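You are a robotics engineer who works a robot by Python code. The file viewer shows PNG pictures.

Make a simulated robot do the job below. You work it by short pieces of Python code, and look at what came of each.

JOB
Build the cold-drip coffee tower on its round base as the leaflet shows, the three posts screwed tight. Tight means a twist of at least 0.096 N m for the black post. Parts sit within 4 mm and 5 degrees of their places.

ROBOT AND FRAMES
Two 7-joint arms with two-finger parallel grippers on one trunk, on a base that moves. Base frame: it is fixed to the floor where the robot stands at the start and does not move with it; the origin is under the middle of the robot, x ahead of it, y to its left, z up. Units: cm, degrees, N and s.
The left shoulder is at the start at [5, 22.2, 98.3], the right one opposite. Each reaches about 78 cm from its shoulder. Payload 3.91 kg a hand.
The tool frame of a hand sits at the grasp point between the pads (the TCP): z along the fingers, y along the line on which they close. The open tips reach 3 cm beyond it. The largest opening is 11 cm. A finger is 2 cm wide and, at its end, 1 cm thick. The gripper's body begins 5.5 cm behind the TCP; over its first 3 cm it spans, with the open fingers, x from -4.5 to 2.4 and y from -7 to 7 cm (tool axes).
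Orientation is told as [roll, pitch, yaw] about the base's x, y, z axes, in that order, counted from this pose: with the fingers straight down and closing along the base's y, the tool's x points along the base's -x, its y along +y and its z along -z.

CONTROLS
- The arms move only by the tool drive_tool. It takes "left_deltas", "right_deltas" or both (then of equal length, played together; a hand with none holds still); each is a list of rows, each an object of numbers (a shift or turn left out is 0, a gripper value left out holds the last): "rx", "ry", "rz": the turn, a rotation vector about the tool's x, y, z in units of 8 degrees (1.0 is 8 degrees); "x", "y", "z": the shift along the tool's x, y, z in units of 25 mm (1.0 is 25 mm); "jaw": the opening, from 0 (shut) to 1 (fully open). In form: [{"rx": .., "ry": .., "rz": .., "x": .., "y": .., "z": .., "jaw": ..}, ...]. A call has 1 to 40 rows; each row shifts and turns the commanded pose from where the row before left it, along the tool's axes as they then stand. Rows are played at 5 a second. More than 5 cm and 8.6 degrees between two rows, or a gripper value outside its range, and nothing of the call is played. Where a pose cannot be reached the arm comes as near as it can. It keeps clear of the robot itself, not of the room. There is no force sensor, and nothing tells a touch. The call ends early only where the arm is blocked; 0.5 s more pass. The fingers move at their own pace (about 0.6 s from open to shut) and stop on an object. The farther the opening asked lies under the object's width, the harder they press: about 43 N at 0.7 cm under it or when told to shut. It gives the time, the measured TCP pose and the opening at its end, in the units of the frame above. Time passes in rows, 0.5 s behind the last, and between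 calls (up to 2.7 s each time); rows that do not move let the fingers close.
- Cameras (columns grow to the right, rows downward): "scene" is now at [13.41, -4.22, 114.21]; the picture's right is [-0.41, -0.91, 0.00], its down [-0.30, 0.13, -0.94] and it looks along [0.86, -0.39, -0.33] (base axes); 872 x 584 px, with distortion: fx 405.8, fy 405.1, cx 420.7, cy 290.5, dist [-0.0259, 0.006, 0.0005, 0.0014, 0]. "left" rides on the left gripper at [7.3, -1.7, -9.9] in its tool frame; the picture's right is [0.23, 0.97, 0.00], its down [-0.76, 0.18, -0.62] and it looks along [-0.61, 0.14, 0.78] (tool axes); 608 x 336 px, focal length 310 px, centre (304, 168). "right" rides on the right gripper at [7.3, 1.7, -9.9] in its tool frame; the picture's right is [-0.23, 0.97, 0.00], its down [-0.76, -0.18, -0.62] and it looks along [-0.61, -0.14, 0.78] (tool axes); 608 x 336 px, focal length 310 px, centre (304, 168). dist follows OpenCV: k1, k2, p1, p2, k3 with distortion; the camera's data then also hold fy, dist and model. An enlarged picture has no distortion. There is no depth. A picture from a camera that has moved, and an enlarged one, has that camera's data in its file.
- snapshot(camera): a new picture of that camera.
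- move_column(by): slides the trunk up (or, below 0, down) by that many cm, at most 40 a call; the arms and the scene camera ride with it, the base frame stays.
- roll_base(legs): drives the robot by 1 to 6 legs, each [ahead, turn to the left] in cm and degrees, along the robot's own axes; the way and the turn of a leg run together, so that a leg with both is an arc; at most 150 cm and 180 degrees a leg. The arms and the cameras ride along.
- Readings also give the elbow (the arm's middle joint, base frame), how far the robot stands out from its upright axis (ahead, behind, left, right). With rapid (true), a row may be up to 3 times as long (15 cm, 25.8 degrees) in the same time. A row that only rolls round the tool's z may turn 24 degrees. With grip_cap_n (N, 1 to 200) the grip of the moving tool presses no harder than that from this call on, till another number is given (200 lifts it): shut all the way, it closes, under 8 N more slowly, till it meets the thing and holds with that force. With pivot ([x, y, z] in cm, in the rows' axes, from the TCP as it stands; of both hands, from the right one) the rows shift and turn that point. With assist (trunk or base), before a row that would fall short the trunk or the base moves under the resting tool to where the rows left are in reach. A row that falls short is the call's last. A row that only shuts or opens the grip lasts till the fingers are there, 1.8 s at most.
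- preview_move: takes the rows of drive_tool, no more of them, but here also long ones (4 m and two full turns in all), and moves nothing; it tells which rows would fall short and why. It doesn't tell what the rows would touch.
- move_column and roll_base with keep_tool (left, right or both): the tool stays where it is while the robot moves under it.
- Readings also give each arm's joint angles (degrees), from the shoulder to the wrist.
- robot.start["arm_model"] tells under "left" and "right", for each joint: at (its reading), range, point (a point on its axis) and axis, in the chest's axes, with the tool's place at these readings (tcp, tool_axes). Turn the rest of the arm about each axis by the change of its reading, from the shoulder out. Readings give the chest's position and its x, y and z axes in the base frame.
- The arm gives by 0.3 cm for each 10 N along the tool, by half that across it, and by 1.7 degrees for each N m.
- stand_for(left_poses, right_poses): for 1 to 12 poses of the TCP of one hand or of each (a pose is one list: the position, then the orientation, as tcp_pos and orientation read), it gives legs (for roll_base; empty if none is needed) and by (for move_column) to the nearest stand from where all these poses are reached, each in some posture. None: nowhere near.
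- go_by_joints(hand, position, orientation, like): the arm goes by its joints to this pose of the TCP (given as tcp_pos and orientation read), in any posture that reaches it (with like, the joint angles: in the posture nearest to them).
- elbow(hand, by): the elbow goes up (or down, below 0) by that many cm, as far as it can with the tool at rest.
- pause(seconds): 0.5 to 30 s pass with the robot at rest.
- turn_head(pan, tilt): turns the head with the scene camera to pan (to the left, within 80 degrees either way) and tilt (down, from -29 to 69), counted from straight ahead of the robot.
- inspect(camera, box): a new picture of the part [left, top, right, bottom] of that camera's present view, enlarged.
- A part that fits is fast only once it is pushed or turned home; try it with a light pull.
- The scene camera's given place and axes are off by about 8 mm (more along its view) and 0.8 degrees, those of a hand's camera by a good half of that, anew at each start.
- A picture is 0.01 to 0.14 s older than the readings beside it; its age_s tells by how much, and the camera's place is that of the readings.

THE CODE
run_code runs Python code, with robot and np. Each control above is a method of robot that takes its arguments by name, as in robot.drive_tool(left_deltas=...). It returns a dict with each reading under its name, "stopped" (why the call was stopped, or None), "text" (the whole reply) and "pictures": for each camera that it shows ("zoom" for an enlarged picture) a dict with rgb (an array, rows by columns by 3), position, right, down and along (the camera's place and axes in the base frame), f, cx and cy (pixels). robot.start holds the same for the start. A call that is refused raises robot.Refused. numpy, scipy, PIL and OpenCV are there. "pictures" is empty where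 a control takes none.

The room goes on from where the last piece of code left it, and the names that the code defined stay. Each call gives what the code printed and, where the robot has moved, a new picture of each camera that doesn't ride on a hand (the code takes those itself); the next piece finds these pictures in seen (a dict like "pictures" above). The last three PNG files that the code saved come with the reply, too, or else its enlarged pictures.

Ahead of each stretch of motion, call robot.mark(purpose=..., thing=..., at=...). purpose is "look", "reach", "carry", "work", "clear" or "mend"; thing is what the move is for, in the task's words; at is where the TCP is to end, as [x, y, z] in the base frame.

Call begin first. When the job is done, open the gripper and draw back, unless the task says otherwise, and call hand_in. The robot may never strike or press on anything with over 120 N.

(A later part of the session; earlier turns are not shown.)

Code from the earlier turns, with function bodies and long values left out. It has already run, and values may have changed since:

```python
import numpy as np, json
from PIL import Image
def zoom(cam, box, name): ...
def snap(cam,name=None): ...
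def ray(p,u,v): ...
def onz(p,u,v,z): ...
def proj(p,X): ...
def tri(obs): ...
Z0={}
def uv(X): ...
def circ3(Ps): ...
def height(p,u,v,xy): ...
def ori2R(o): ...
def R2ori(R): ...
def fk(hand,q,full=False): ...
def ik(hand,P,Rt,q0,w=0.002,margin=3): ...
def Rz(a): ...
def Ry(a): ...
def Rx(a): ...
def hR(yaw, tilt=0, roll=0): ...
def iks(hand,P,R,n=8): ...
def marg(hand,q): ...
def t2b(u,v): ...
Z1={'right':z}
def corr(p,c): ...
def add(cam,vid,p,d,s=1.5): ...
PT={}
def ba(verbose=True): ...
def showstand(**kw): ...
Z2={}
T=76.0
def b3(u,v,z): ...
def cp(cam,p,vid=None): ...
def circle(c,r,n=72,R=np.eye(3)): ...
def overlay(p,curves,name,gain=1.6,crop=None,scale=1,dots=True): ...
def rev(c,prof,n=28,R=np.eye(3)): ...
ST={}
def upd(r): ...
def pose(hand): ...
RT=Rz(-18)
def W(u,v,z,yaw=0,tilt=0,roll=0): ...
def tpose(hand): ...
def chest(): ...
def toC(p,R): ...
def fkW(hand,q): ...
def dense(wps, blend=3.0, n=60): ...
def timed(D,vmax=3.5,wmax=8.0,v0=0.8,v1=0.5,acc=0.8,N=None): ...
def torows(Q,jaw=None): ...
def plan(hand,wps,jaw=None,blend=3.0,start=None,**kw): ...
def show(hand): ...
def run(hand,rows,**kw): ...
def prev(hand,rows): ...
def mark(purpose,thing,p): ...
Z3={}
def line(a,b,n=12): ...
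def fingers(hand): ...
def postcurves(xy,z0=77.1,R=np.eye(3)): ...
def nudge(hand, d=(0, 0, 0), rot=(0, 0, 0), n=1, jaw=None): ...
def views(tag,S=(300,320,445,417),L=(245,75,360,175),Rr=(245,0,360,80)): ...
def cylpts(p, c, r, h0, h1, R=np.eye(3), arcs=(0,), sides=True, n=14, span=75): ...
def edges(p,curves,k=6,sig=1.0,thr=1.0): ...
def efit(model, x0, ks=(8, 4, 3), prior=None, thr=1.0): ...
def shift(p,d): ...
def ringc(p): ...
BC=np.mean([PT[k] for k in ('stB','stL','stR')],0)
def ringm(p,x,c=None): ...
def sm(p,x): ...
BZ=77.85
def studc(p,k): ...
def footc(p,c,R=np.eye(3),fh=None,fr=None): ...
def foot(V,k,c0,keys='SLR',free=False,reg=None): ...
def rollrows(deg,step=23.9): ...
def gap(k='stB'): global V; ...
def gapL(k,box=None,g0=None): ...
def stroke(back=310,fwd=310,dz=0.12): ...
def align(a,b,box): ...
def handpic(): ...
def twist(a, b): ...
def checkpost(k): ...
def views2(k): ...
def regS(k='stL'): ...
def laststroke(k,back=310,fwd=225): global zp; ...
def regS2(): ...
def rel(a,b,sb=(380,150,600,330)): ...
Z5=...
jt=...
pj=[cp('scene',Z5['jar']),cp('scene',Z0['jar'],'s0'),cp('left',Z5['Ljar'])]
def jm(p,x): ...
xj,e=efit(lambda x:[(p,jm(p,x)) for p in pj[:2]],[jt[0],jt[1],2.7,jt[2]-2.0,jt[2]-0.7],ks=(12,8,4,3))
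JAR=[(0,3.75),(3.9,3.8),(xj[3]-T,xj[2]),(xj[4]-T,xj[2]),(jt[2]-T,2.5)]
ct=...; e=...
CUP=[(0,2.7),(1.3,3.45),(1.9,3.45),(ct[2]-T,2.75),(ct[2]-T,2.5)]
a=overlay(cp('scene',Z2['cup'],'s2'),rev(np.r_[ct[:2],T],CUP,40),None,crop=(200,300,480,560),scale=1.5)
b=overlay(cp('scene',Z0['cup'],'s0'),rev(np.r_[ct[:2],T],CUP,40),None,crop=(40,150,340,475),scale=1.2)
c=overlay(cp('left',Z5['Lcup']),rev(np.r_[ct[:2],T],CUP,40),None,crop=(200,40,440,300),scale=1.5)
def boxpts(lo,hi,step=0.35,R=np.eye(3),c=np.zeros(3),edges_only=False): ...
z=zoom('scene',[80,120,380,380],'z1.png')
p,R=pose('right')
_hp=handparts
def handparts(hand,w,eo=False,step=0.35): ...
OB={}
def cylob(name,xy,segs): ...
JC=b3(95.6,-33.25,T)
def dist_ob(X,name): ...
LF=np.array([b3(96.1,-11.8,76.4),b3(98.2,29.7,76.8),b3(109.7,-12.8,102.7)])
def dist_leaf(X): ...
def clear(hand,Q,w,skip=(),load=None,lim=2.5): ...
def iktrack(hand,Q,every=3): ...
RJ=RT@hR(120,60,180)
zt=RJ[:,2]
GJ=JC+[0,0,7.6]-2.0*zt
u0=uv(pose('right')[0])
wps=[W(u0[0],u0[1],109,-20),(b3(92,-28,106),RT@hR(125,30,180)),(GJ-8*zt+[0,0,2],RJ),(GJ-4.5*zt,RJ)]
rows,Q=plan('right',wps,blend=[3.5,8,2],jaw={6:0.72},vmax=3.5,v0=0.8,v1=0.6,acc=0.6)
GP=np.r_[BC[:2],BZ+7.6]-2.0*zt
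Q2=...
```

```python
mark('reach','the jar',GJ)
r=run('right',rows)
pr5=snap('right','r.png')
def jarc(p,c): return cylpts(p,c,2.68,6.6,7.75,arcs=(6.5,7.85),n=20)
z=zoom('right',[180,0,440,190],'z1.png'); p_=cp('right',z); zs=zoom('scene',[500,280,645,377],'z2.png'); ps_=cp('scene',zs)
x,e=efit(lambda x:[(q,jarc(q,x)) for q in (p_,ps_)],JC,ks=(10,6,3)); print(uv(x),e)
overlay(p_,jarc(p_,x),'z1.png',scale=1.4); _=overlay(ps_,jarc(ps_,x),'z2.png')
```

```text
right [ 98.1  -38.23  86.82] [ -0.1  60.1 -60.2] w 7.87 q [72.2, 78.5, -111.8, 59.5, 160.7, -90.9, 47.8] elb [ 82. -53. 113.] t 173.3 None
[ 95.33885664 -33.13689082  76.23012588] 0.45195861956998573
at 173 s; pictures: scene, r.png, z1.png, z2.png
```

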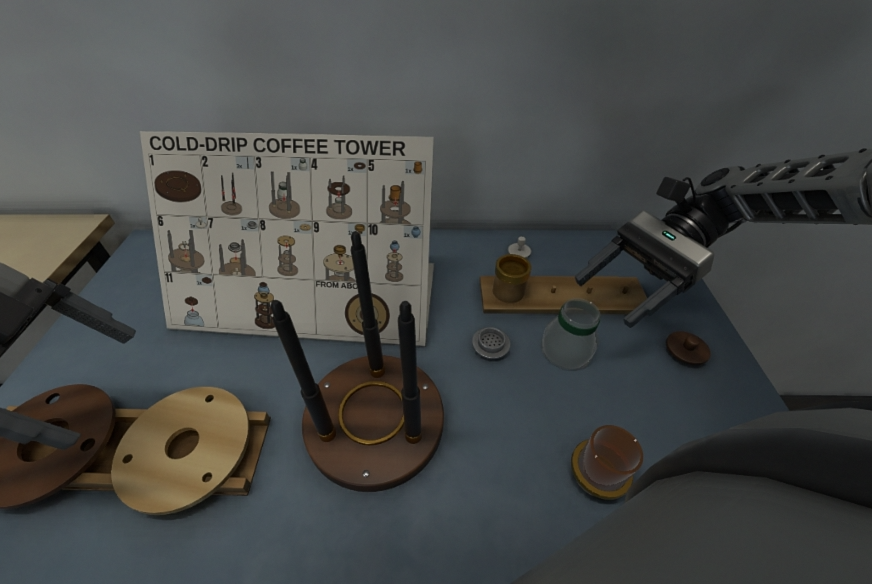

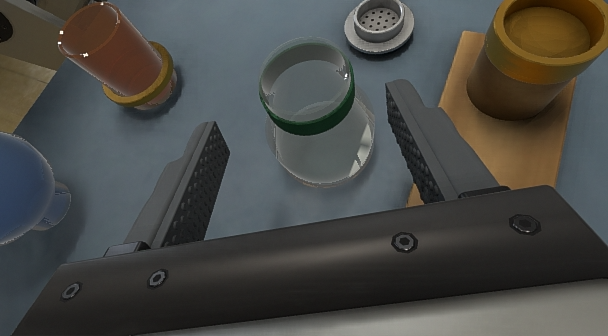

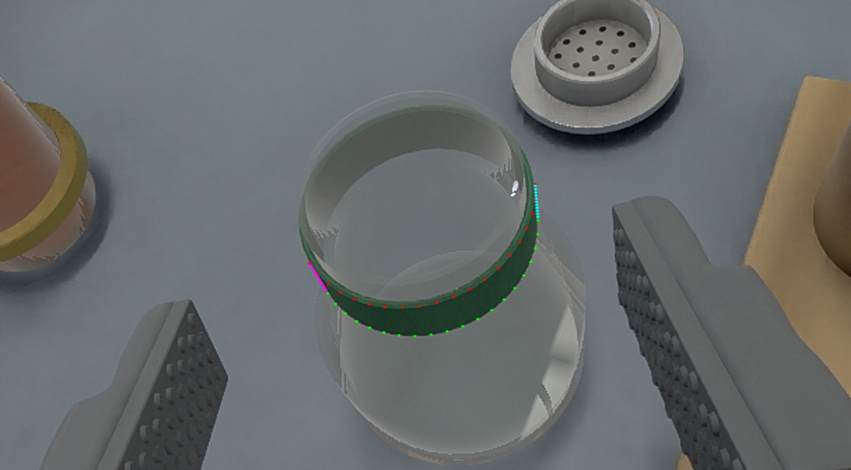

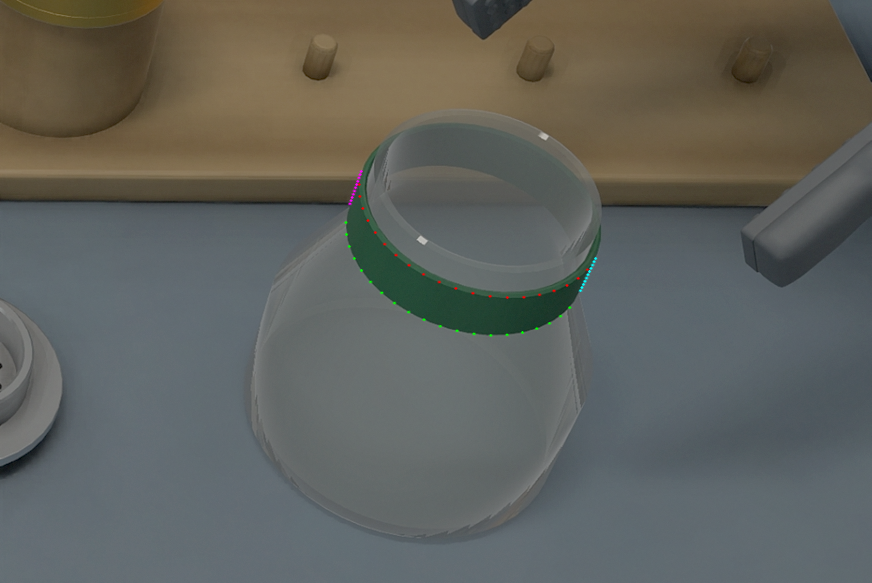

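```python
JC=b3(95.38,-33.16,T)
GJ=JC+[0,0,7.8]-2.0*zt
rows,Q=plan('right',[(GJ,RJ)],vmax=1.5,v0=0.6,v1=0.4,acc=0.5)
Q2=timed(dense([Q[-1],(GJ+[0,0,4],RJ),(GP+[0,0,2]-10*RT@np.array([np.cos(np.radians(120)),np.sin(np.radians(120)),0]),RJ),(GP+[0,0,2],RJ),(GP,RJ)],1))
prev('right',rows+torows(Q2))
r=run('right',rows+[{'jaw':0.0}],grip_cap_n=20)
z=zoom('right',[180,20,440,210],'z1.png'); p_=cp('right',z); zs=zoom('scene',[500,265,680,385],'z2.png'); ps_=cp('scene',zs)
overlay(p_,jarc(p_,JC+[0,0,.2]),'z1.png',scale=1.4); _=overlay(ps_,jarc(ps_,JC+[0,0,.2]),'z2.png')
p,R=pose('right'); JH=R.T@(JC-p); print(JH)
```

```text
19 rows: every row is in reach
right [ 96.22 -34.44  84.92] [ -0.3  60.  -60.4] w 5.25 q [70.1, 79.0, -111.2, 68.7, 160.8, -81.9, 49.4] elb [ 82. -53. 112.] t 176.4 None
[-6.95984574 -0.06928463  5.78563565]
at 176 s; pictures: scene, z1.png, z2.png
```

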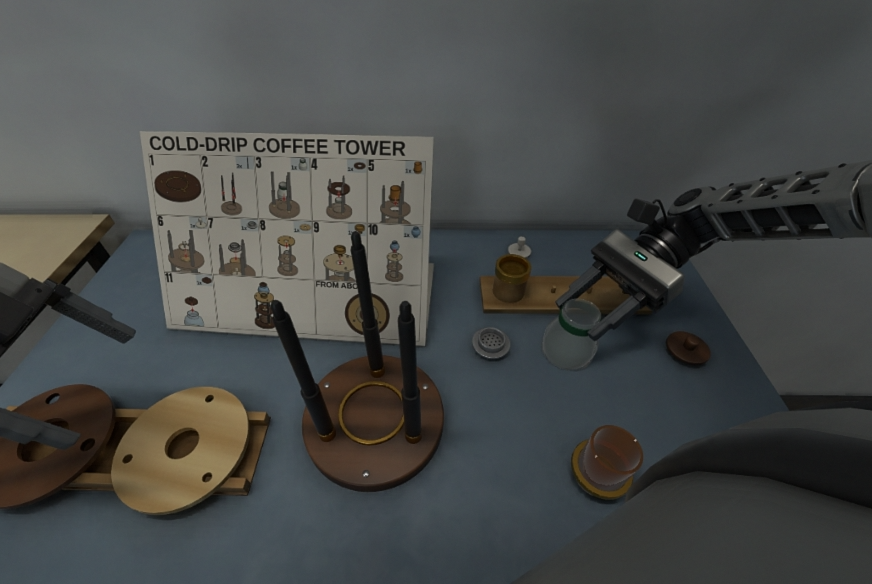

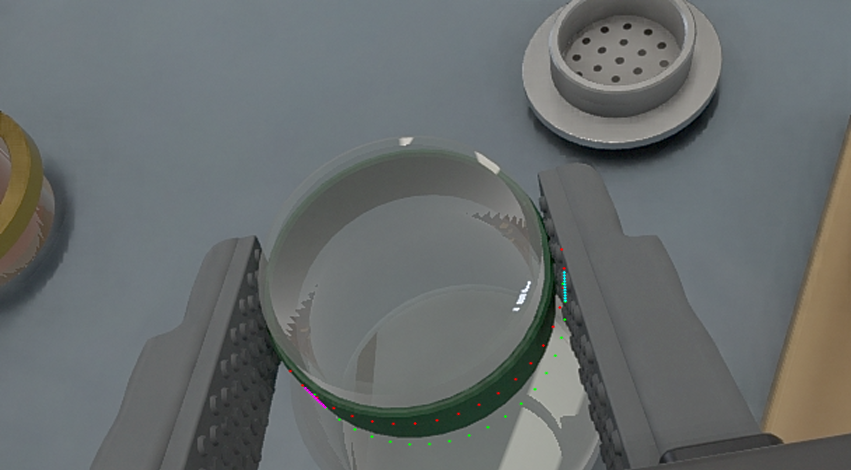

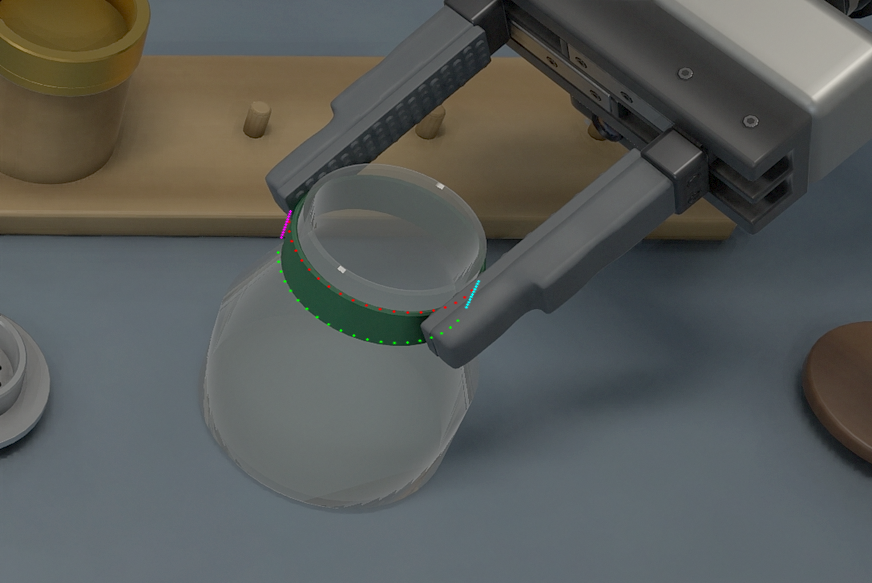

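```python
din=RT@np.array([np.cos(np.radians(120)),np.sin(np.radians(120)),0]); dlat=np.cross([0,0,1],din)
p,R=pose('right'); off=p-JC   # TCP relative to the jar's foot centre
print(off, off@dlat)
off=off-(off@dlat)*dlat
pre=np.r_[BC[:2],BZ+1.5]+off-8*din
wps=[(p+[0,0,4],RJ),(pre-3*din+[0,0,0.5],RJ),(pre,RJ)]
rows,Q=plan('right',wps,blend=[2,2],vmax=2.5,v0=0.4,v1=0.4,acc=0.45)
jarpts=(np.vstack(rev(JC,[(0,3.7),(2,3.7),(4,3.7)],40))-p)@R
clear('right',Q,5.25,skip=('jar',),load=jarpts)
mark('carry','the jar',np.r_[BC[:2],BZ]+off)
r=run('right',rows)
pr6=snap('right','r.png'); zs=zoom('scene',[320,290,560,470],'z2.png')
```

```text
[ 0.40523301 -1.478925    8.92      ] -0.08889189918133868
clear: [(0.0, 'load', 'table', 0), (1.09, 'load', 'base', 15), (1.58, 'load', 'sieve', 10), (2.49, 'load', 'stR', 15)]
right [ 88.54 -13.55  88.25] [ -0.2  60.  -60.3] w 5.23 q [77.6, 71.6, -109.7, 104.4, 152.0, -46.4, 77.0] elb [ 85. -50. 112.] t 179.7 None
at 180 s; pictures: scene, r.png, z2.png
```

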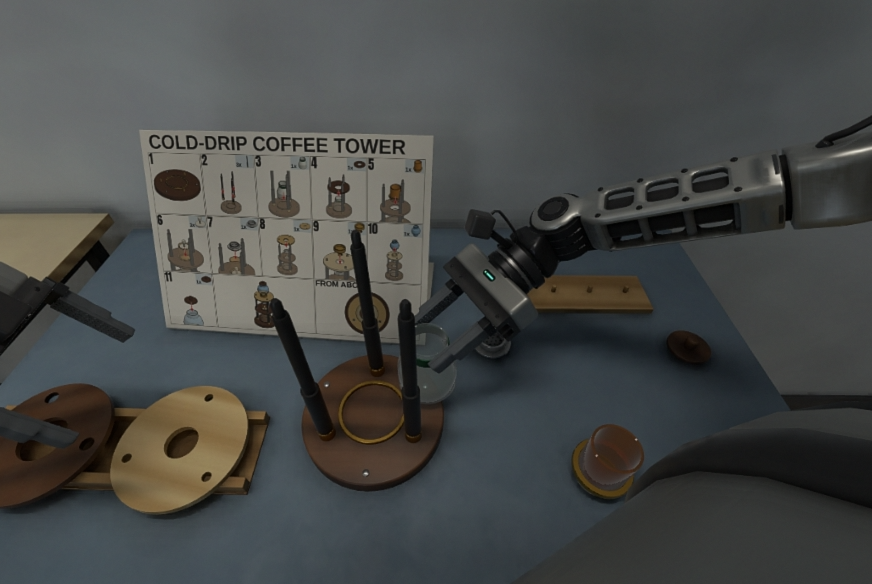

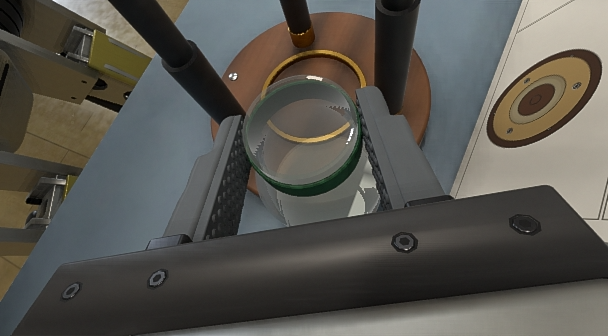

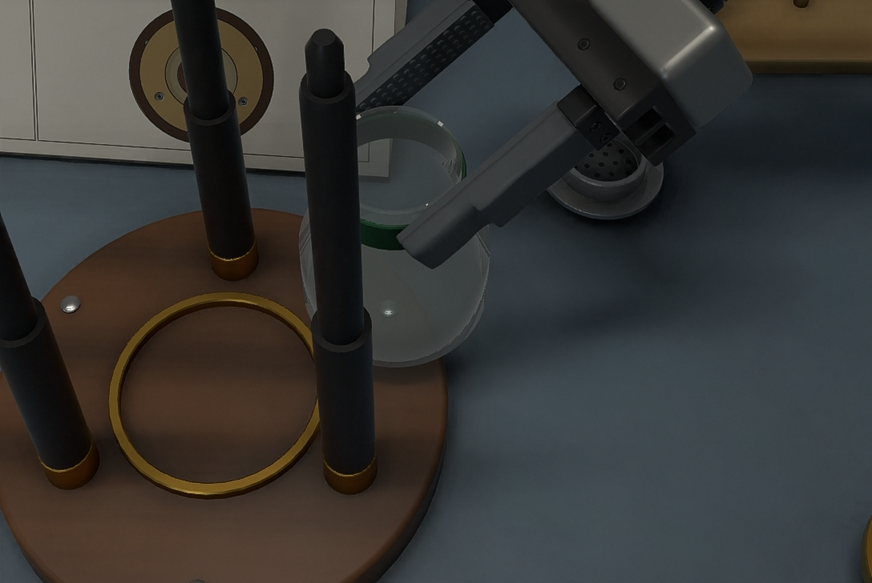

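```python
zr=zoom('right',[130,0,460,230],'z1.png'); p_=cp('right',zr); p,R=pose('right')
def postsil(q,k,d=np.zeros(3)): 
    c=np.r_[PT[k][:2],BZ]+d
    return cylpts(q,c,1.0,5,10,arcs=((10.33,1.0,'near'),),n=14)+cylpts(q,c,0.7,11.5,14,arcs=(),n=8)
x,e=efit(lambda x:[(p_,postsil(p_,'stB',x)+postsil(p_,'stR',x)+footc(p_,np.r_[PT['stL'][:2],BZ]+x))],np.zeros(3),ks=(6,3),prior=[.3,.3,.3]); print('tower offset seen by hand: lat',x@dlat,'in',x@din,'z',x[2],e)
Jn=p+R@JH
def jarh(q,c): return cylpts(q,c,2.63,0,0,arcs=(6.7,8.05),n=20,sides=False,span=55)+cylpts(q,c,2.5,0,0,arcs=((8.65,2.5,'far'),),n=20,sides=False,span=70)
y,e=efit(lambda y:[(p_,jarh(p_,y))],Jn,ks=(10,6,3),prior=[.3,.3,.15]); print('jar',uv(y),uv(Jn),e,'jar-tcp lat',(y-p)@dlat)
print('tcp lateral to gap centre',(p-BC-x)@dlat,' distance to go',(BC+x-y)@din)
overlay(p_,postsil(p_,'stB',x)+postsil(p_,'stR',x)+footc(p_,np.r_[PT['stL'][:2],BZ]+x)+jarh(p_,y),'z1.png',scale=1.6)
ps_=cp('scene',zs); _=overlay(ps_,rev(Jn,[(0,3.7),(6.7,2.63),(8.05,2.63)],40)+footc(ps_,np.r_[PT['stR'][:2],BZ]),'z2.png',crop=(250,80,560,510),scale=2)
```

```text
tower offset seen by hand: lat -0.07750692423550509 in 0.20090413192600393 z -0.008469998685229305 0.6263204811382024
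jar [ 87.73971401 -12.05863055  79.42326657] [ 87.70552894 -12.2675129   79.32991751] 0.25540644024108683 jar-tcp lat -0.05258052070703106
tcp lateral to gap centre -0.010286090683070038  distance to go 8.160236997958705
at 180 s; pictures: z1.png, z2.png
```

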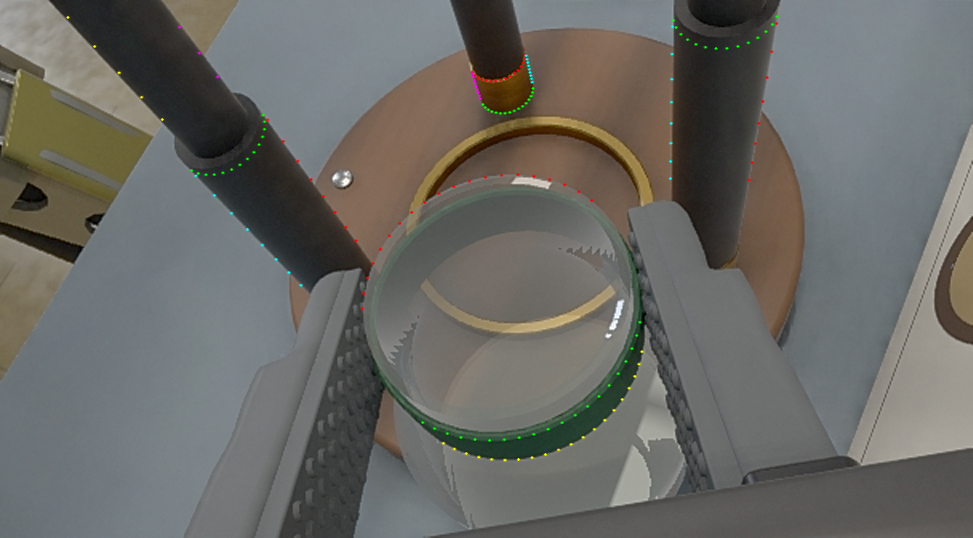

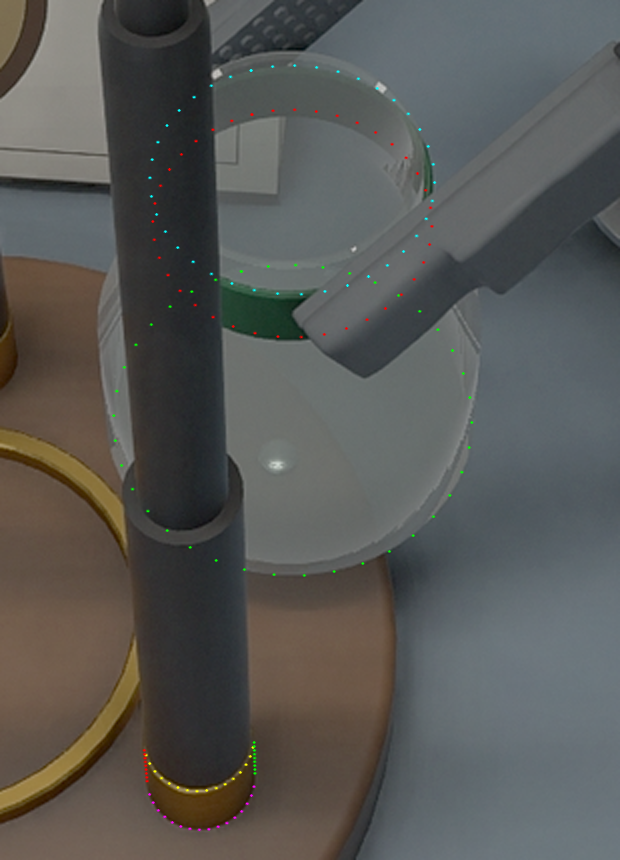

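```python
p,R=pose('right')
rows,Q=plan('right',[(p+8.1*din,R)],vmax=1.5,v0=0.4,v1=0.25,acc=0.3)
r=run('right',rows)
zs=zoom('scene',[300,350,445,447],'z2.png'); zl=zoom('left',[225,70,370,215],'z3.png'); zr=zoom('right',[130,0,460,230],'z1.png')
p,R=pose('right'); Jn=p+R@JH; print(uv(Jn),uv(BC))
ring=[circle(np.r_[BC[:2],78.28],4.0,60)]
overlay(cp('scene',zs),rev(np.r_[BC[:2],Jn[2]],[(0,3.7),(6.7,2.63),(8.05,2.63)],40)+ring,'z2.png',scale=1.2)
overlay(cp('left',zl),rev(np.r_[BC[:2],Jn[2]],[(0,3.7),(6.7,2.63),(8.05,2.63)],40)+ring,'z3.png',scale=2,crop=(100,0,500,336))
_=overlay(cp('right',zr),rev(np.r_[BC[:2],Jn[2]],[(0,3.7),(6.7,2.63),(8.05,2.63)],40)+ring,'z1.png',scale=1.5)
```

```text
right [84.48 -6.6  88.02] [  0.3  59.7 -59.7] w 5.23 q [73.9, 62.7, -106.2, 110.5, 143.8, -33.4, 88.8] elb [ 87. -46. 111.] t 181.8 None
[83.70077136 -5.33439345 79.09174414] [83.63848052 -5.23583286 78.        ]
at 182 s; pictures: scene, z2.png, z3.png, z1.png
```

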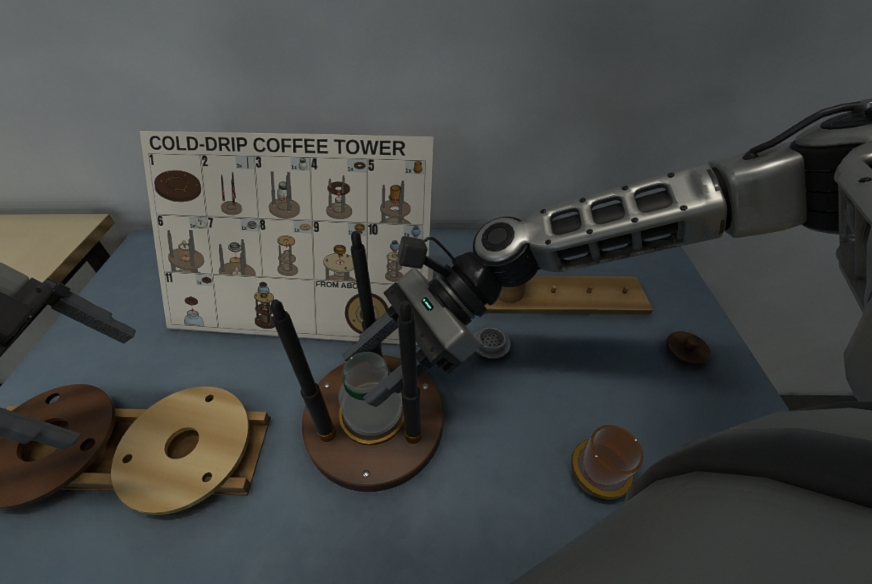

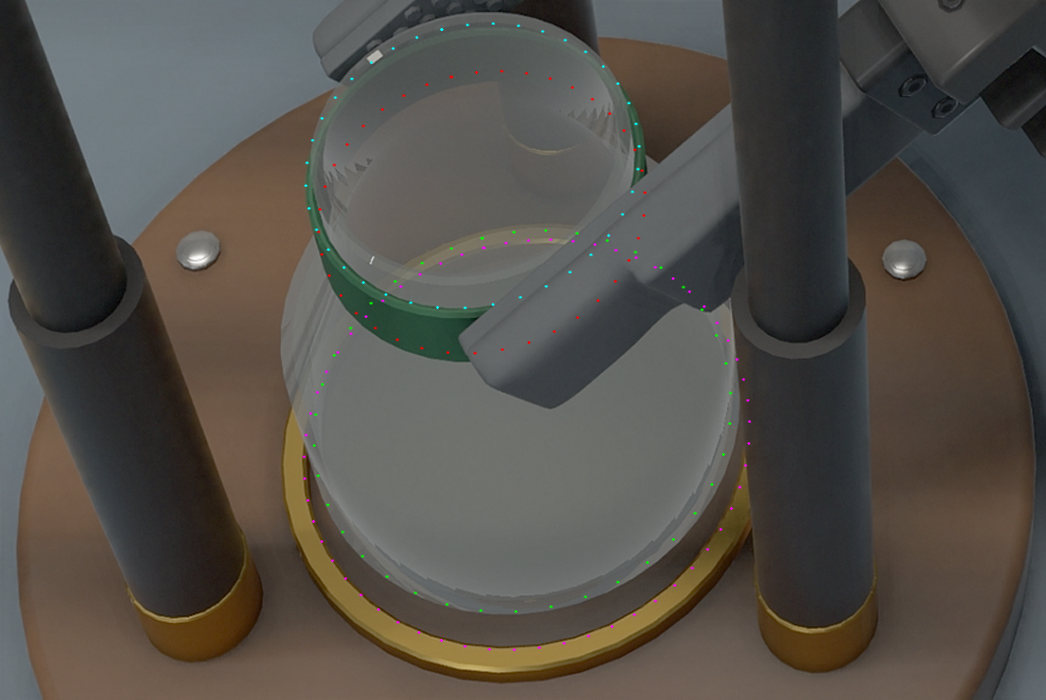

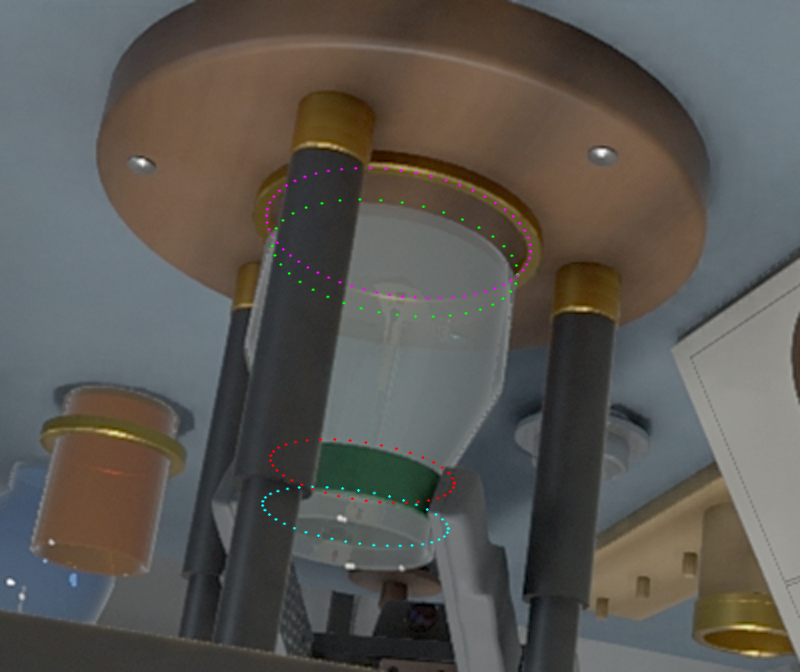

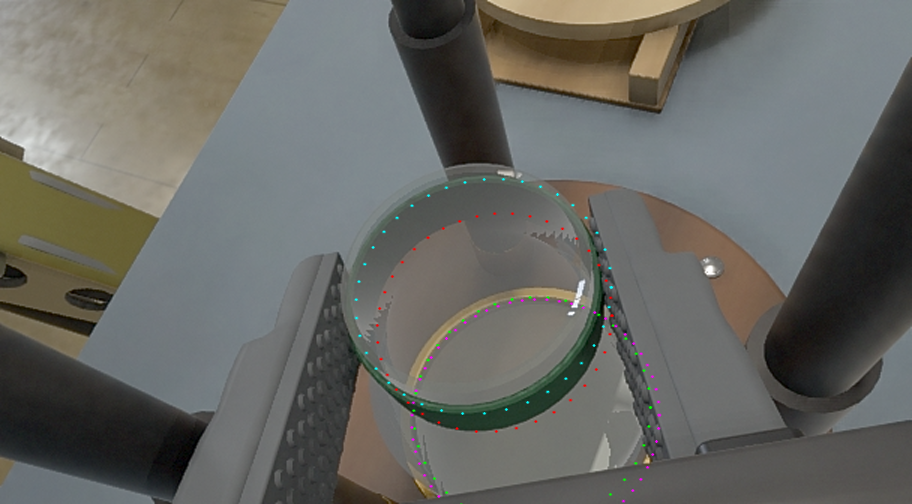

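```python
r=run('right',nudge('right',(0.04,0.04,-0.5))+nudge('right',(0,0,-0.88),n=3))
zs=zoom('scene',[300,350,445,447],'z2.png'); zl=zoom('left',[225,70,370,215],'z3.png')
J0=np.r_[BC[:2],BZ]
overlay(cp('scene',zs),rev(J0,[(0,3.7),(6.7,2.63),(8.05,2.63)],40)+ring,'z2.png',scale=1.2)
_=overlay(cp('left',zl),rev(J0,[(0,3.7),(6.7,2.63),(8.05,2.63)],40)+ring,'z3.png',scale=2,crop=(100,0,500,336))
```

```text
right [84.36 -6.6  86.9 ] [  0.2  60.  -60. ] w 5.23 q [71.5, 62.0, -105.5, 108.9, 144.6, -33.3, 86.5] elb [ 87. -46. 110.] t 182.9 None
at 183 s; pictures: scene, z2.png, z3.png
```

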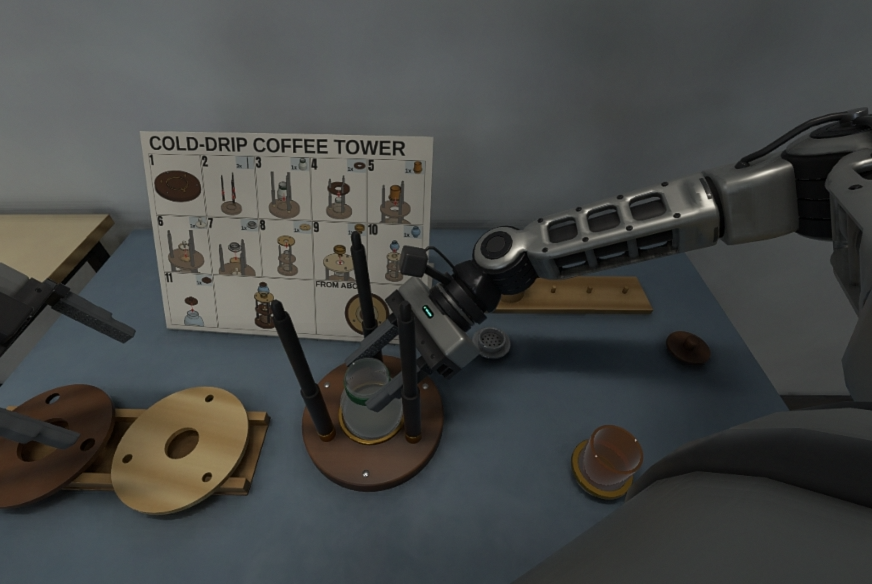

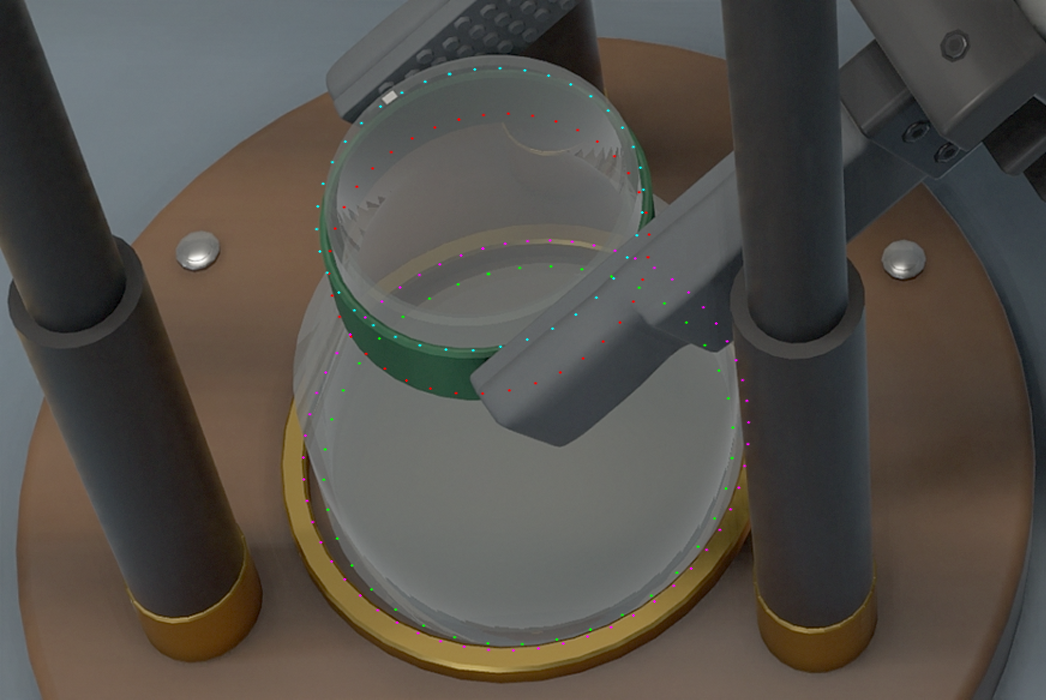

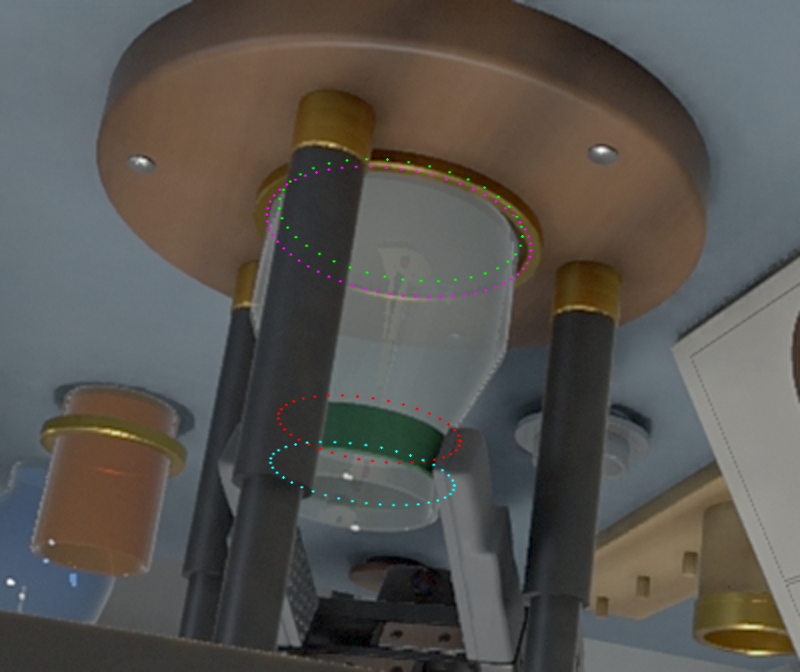

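```python
cylob('jar',BC,[(BZ,BZ+4.3,3.7),(BZ+4.3,BZ+5.4,3.4),(BZ+5.4,BZ+6.4,2.95),(BZ+6.4,BZ+8.7,2.63)])
p,R=pose('right')
wps=[(p-8*R[:,2],R),(b3(90,-22,97),RT@hR(112,59,100)),(b3(87.5,-27,102),RT@hR(100,58,0))]
rows,Q=plan('right',wps,blend=[2.5,4],jaw={7:0.72},vmax=3.3,wmax=8.4,v0=0.4,v1=0.8,acc=0.5)
clear('right',Q,[5.7]*7+[7.9]*(len(Q)-7)); prev('right',rows)
```

```text
clear: [(0.02, 'finger', 'stR', 2), (0.14, 'finger', 'stB', 0), (0.17, 'finger', 'jar', 1), (1.52, 'body', 'stR', 0), (1.53, 'body', 'stB', 0), (2.36, 'cam', 'stB', 0)]
27 rows: every row is in reach
at 183 s; pictures: scene
```

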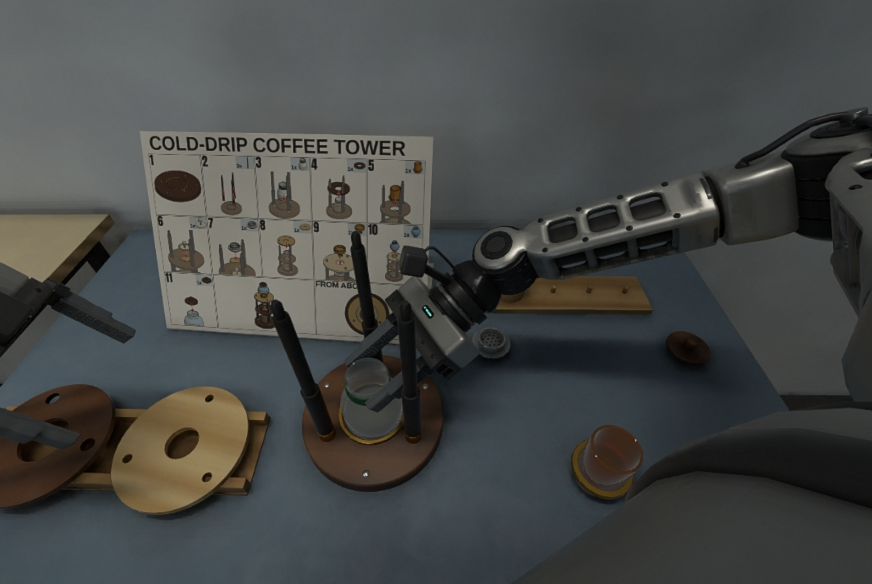

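```python
e1=p+(-0.45*din+np.array([0,0,.9]))*3.5
wps=[(e1,R),(e1-6.5*din+[0,0,4],R),(b3(90,-22,98.5),RT@hR(112,59,100)),(b3(87.5,-27,102),RT@hR(100,58,0))]
rows,Q=plan('right',wps,blend=[1.5,2,4],jaw={8:0.72},vmax=3.3,wmax=8.4,v0=0.4,v1=0.8,acc=0.5)
clear('right',Q,[5.62]*8+[7.9]*(len(Q)-8))
mark('clear','the jar',Q[-1][0])
r=run('right',nudge('right',(0,0,-0.1))+[{'jaw':0.513}]+rows)
pr7=snap('right','r.png')
zs=zoom('scene',[300,350,445,447],'z2.png'); zl=zoom('left',[225,70,370,215],'z3.png')
overlay(cp('scene',zs),rev(J0,[(0,3.7),(6.7,2.63),(8.05,2.63)],40)+ring,'z2.png',scale=1.2)
_=overlay(cp('left',zl),rev(J0,[(0,3.7),(6.7,2.63),(8.05,2.63)],40)+ring,'z3.png',scale=2,crop=(100,0,500,336))
```

```text
clear: [(0.06, 'finger', 'stR', 0), (0.13, 'finger', 'jar', 0), (0.18, 'finger', 'stB', 2), (1.52, 'body', 'stR', 0), (1.53, 'body', 'stB', 0), (2.36, 'cam', 'stB', 0)]
right [ 87.6  -26.93 101.8 ] [  0.1 -57.7 100. ] w 7.94 q [94.7, 112.4, -100.4, 124.1, 140.4, -61.9, -75.9] elb [ 67. -60. 114.] t 189.5 None
at 190 s; pictures: scene, r.png, z2.png, z3.png
```

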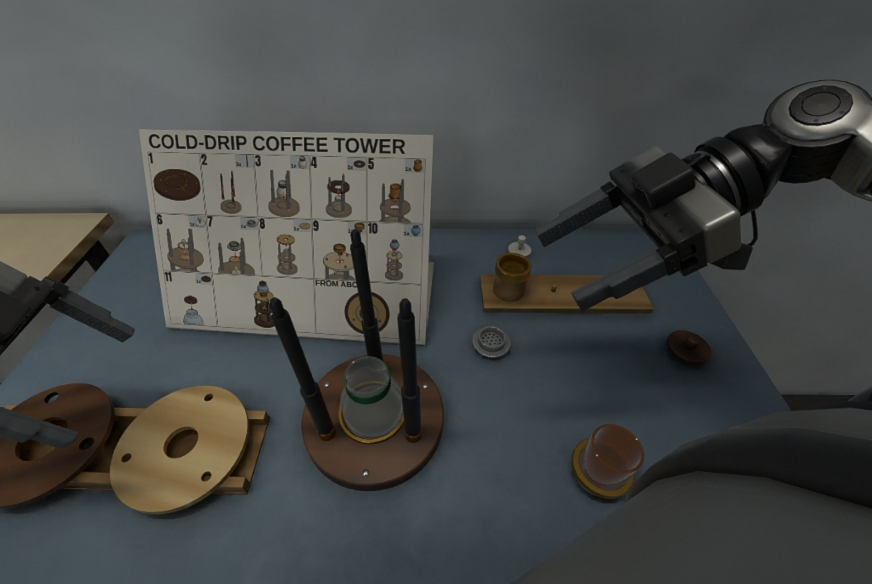

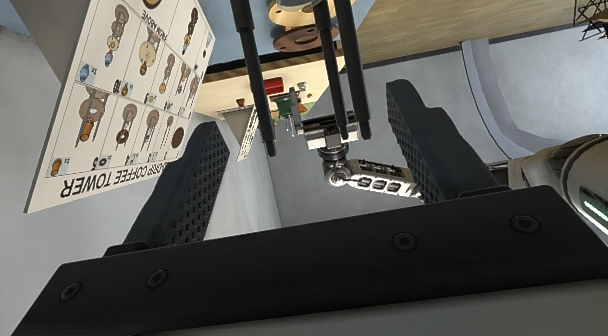

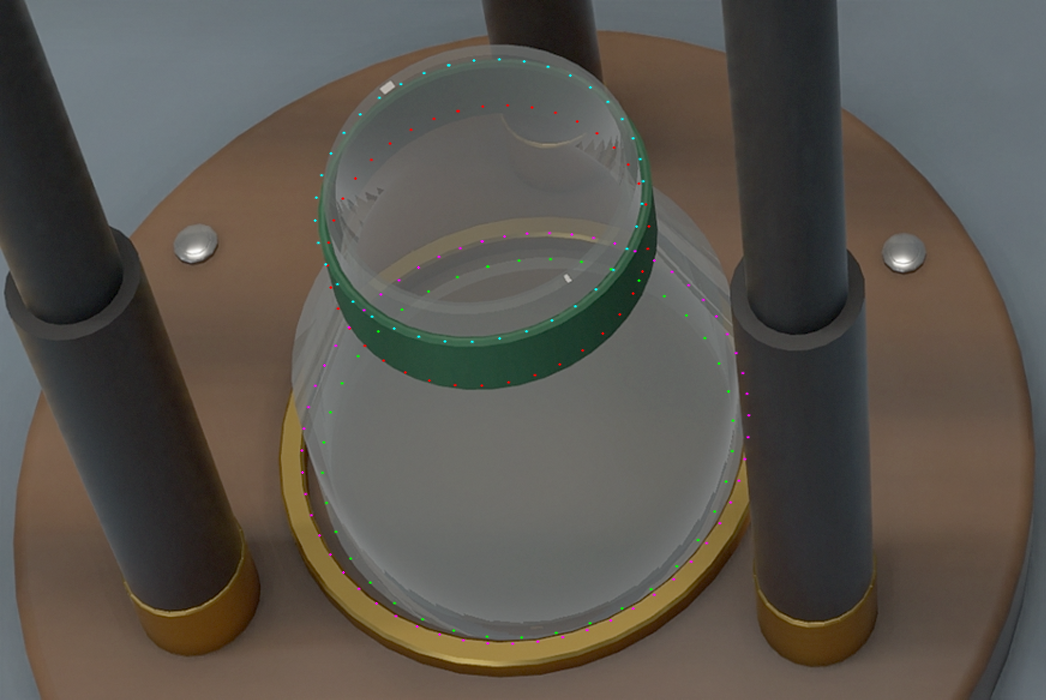

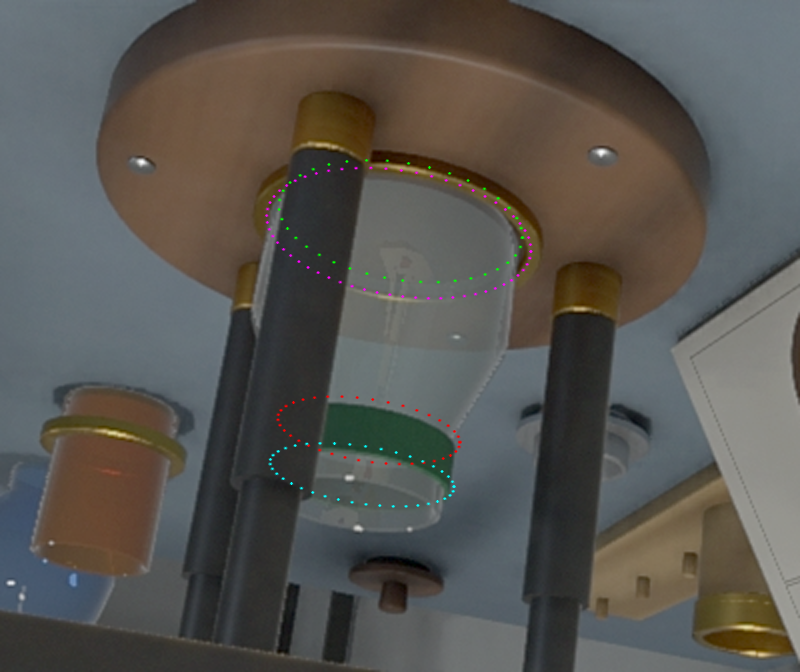

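```python
pp=[cp('scene',Z1['plates'],'s1'),cp('scene',Z2['plates'],'s2'),cp('left',Z2['Lpl'],'l2'),cp('left',Z1['Lp'],'l1')]
def platec(c,ang,ro,ri,rh,th=0.8,n=60,R=np.eye(3)):
    c=np.array(c); out=[circle(c,ro,n,R),circle(c,ri,n//2,R)]
    for k in range(3):
        a=np.radians(ang+120*k-18); out.append(circle(c+R@(6.2*np.array([np.cos(a),np.sin(a),0])),rh,12,R))
    return out
PL={}
for nm,key,ang,ri,rh in (('dark','dC',25,2.95,.85),('light','lC',-10,1.95,.62)):
    x,e=efit(lambda x:[(q,platec(x[:3],x[3],x[4],x[5],x[6])) for q in pp],np.r_[PT[key],ang,7.8,ri,rh],ks=(4,3,2)); PL[nm]=x
    print(nm,uv(x[:3]).round(2),x[3:].round(3),e)
cur=sum([platec(x[:3],*x[3:7])+[circle(x[:3]-[0,0,.8],x[4],60)] for x in PL.values()],[])
overlay(pp[0],cur,'z1.png',scale=1.5,crop=(50,140,872,450))
Z6={'tips':zoom('scene',[255,215,440,340],'z2.png'),'Rtips':zoom('right',[240,90,400,178],'z3.png')}
cur=sum([rev(np.r_[PT[k][:2],BZ],[(22.35,.62),(24.3,.3)],12) for k in ('stB','stL','stR')],[])
overlay(cp('scene',Z6['tips']),cur,'z2.png'); _=overlay(cp('right',Z6['Rtips']),cur,'z3.png',scale=1.5)
```

```text
dark [78.66 35.68 78.61] [24.919  7.858  2.823  0.815] 0.2425225832207576
light [78.66 17.74 78.63] [-10.087   7.878   1.995   0.548] 0.23952927496077608
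at 190 s; pictures: z1.png, z2.png, z3.png
```

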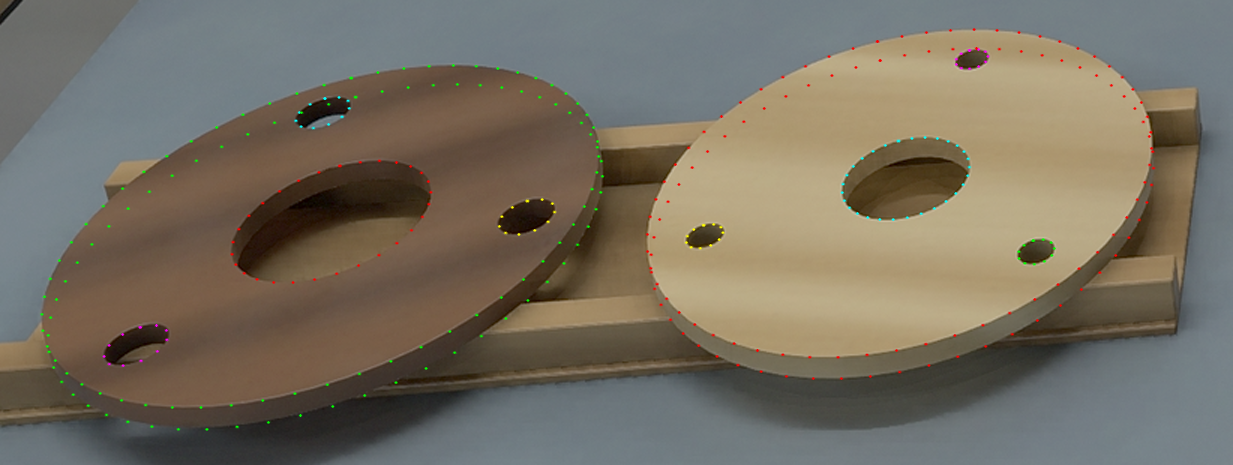

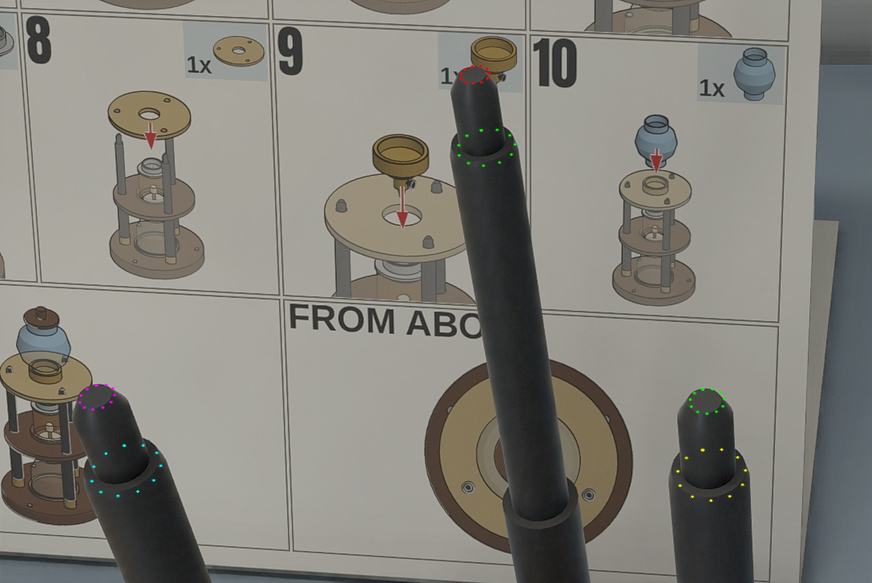

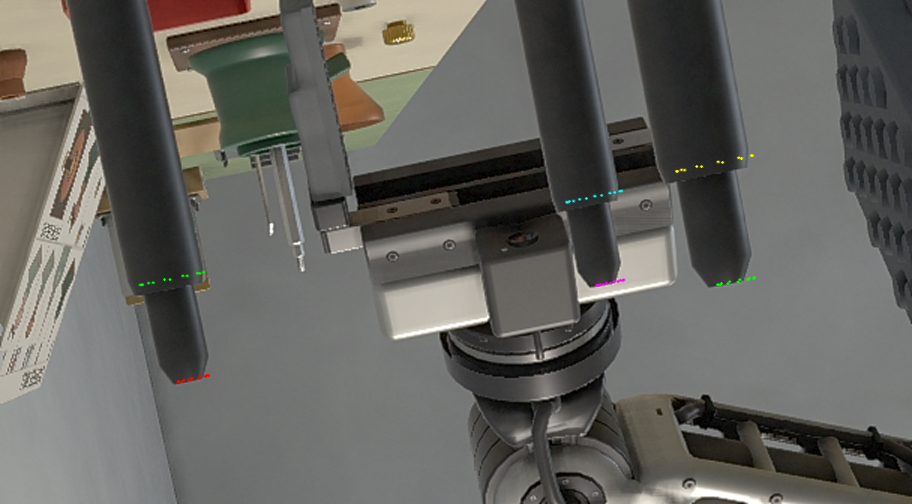

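```python
def udir(a): return RT@np.array([np.cos(np.radians(a)),np.sin(np.radians(a)),0])
xd=PL['dark']; RG=5.27; DA=171
GD=(np.r_[xd[:2],80.25]+RG*udir(xd[3]+DA), RT@hR(xd[3]+DA+90))
PD=(np.r_[BC[:2],BZ+10.35+2.4]+RG*udir(DA), RT@hR(DA+90))
clear('left',[(PD[0]+[0,0,h],PD[1]) for h in np.arange(0,16,1.0)],6.2)
wps=[(GD[0]+[0,0,9],GD[1]),(GD[0]+[0,0,4.5],GD[1])]
rows,Q=plan('left',wps,blend=3,jaw=0.6,vmax=3.0,v0=0.7,v1=0.5,acc=0.6)
clear('left',Q,[11]*3+[6.6]*(len(Q)-3))
prev('left',rows+torows(timed(dense([Q[-1],GD,(GD[0]+[0,0,20],GD[1]),(PD[0]+[0,0,17],PD[1]),PD],1),vmax=5,v0=5,v1=5)))
mark('reach','the dark plate',GD[0])
r=run('left',rows)
pl8=snap('left','l.png')
```

```text
clear: [(0.83, 'wrist', 'stL', 0), (1.05, 'finger', 'jar', 0), (1.08, 'bulge', 'stR', 3), (1.4, 'bracket', 'stL', 0), (1.71, 'cam', 'stL', 0), (1.72, 'body', 'stL', 0), (2.35, 'wrist', 'stR', 0)]
clear: []
26 rows: every row is in reach
left [73.46 34.23 84.81] [  0.   -0.2 -74. ] w 6.66 q [98.4, 49.3, -124.7, 91.4, -84.4, 61.5, 115.9] elb [ 48.  37. 117.] t 191.9 None
at 192 s; pictures: scene, l.png
```

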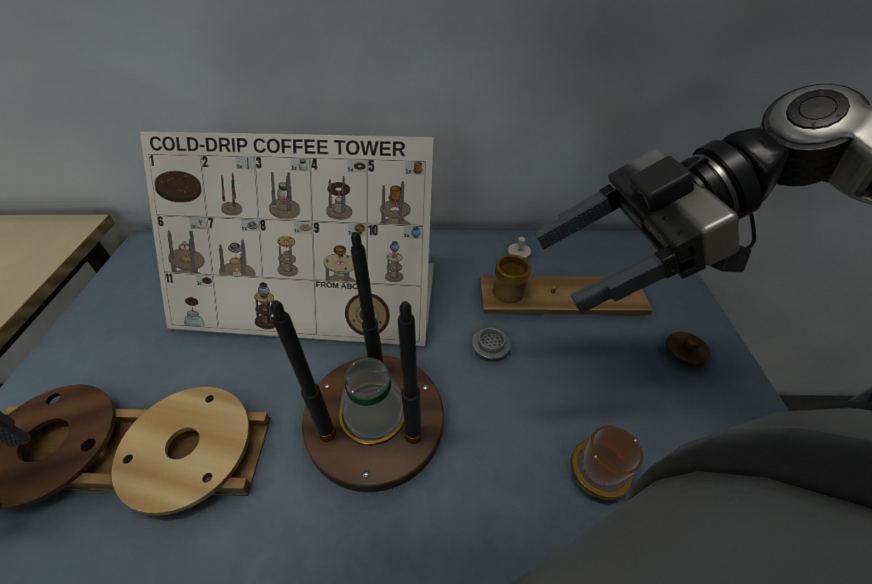

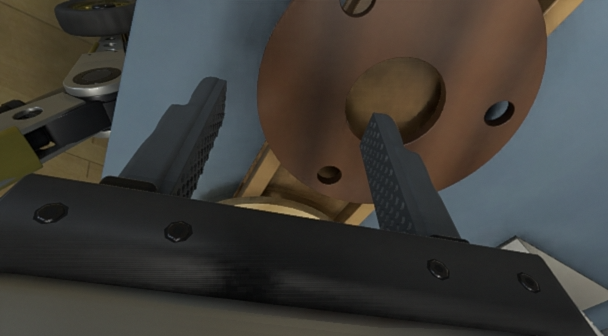

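```python
zl=zoom('left',[240,0,570,215],'z1.png'); p_=cp('left',zl)
x,e=efit(lambda x:[(p_,platec(x[:3],x[3],7.87,2.82,0.815))],xd[:4],ks=(8,4,2),prior=[1,1,.2,2]); print(uv(x[:3]).round(2),x[3].round(2),e)
_=overlay(p_,platec(x[:3],x[3],7.87,2.82,0.815)+fingers('left')[:2],'z1.png',scale=1.6)
```

```text
[78.66 35.76 78.56] 24.97 0.23392883607340753
at 192 s; pictures: z1.png
```

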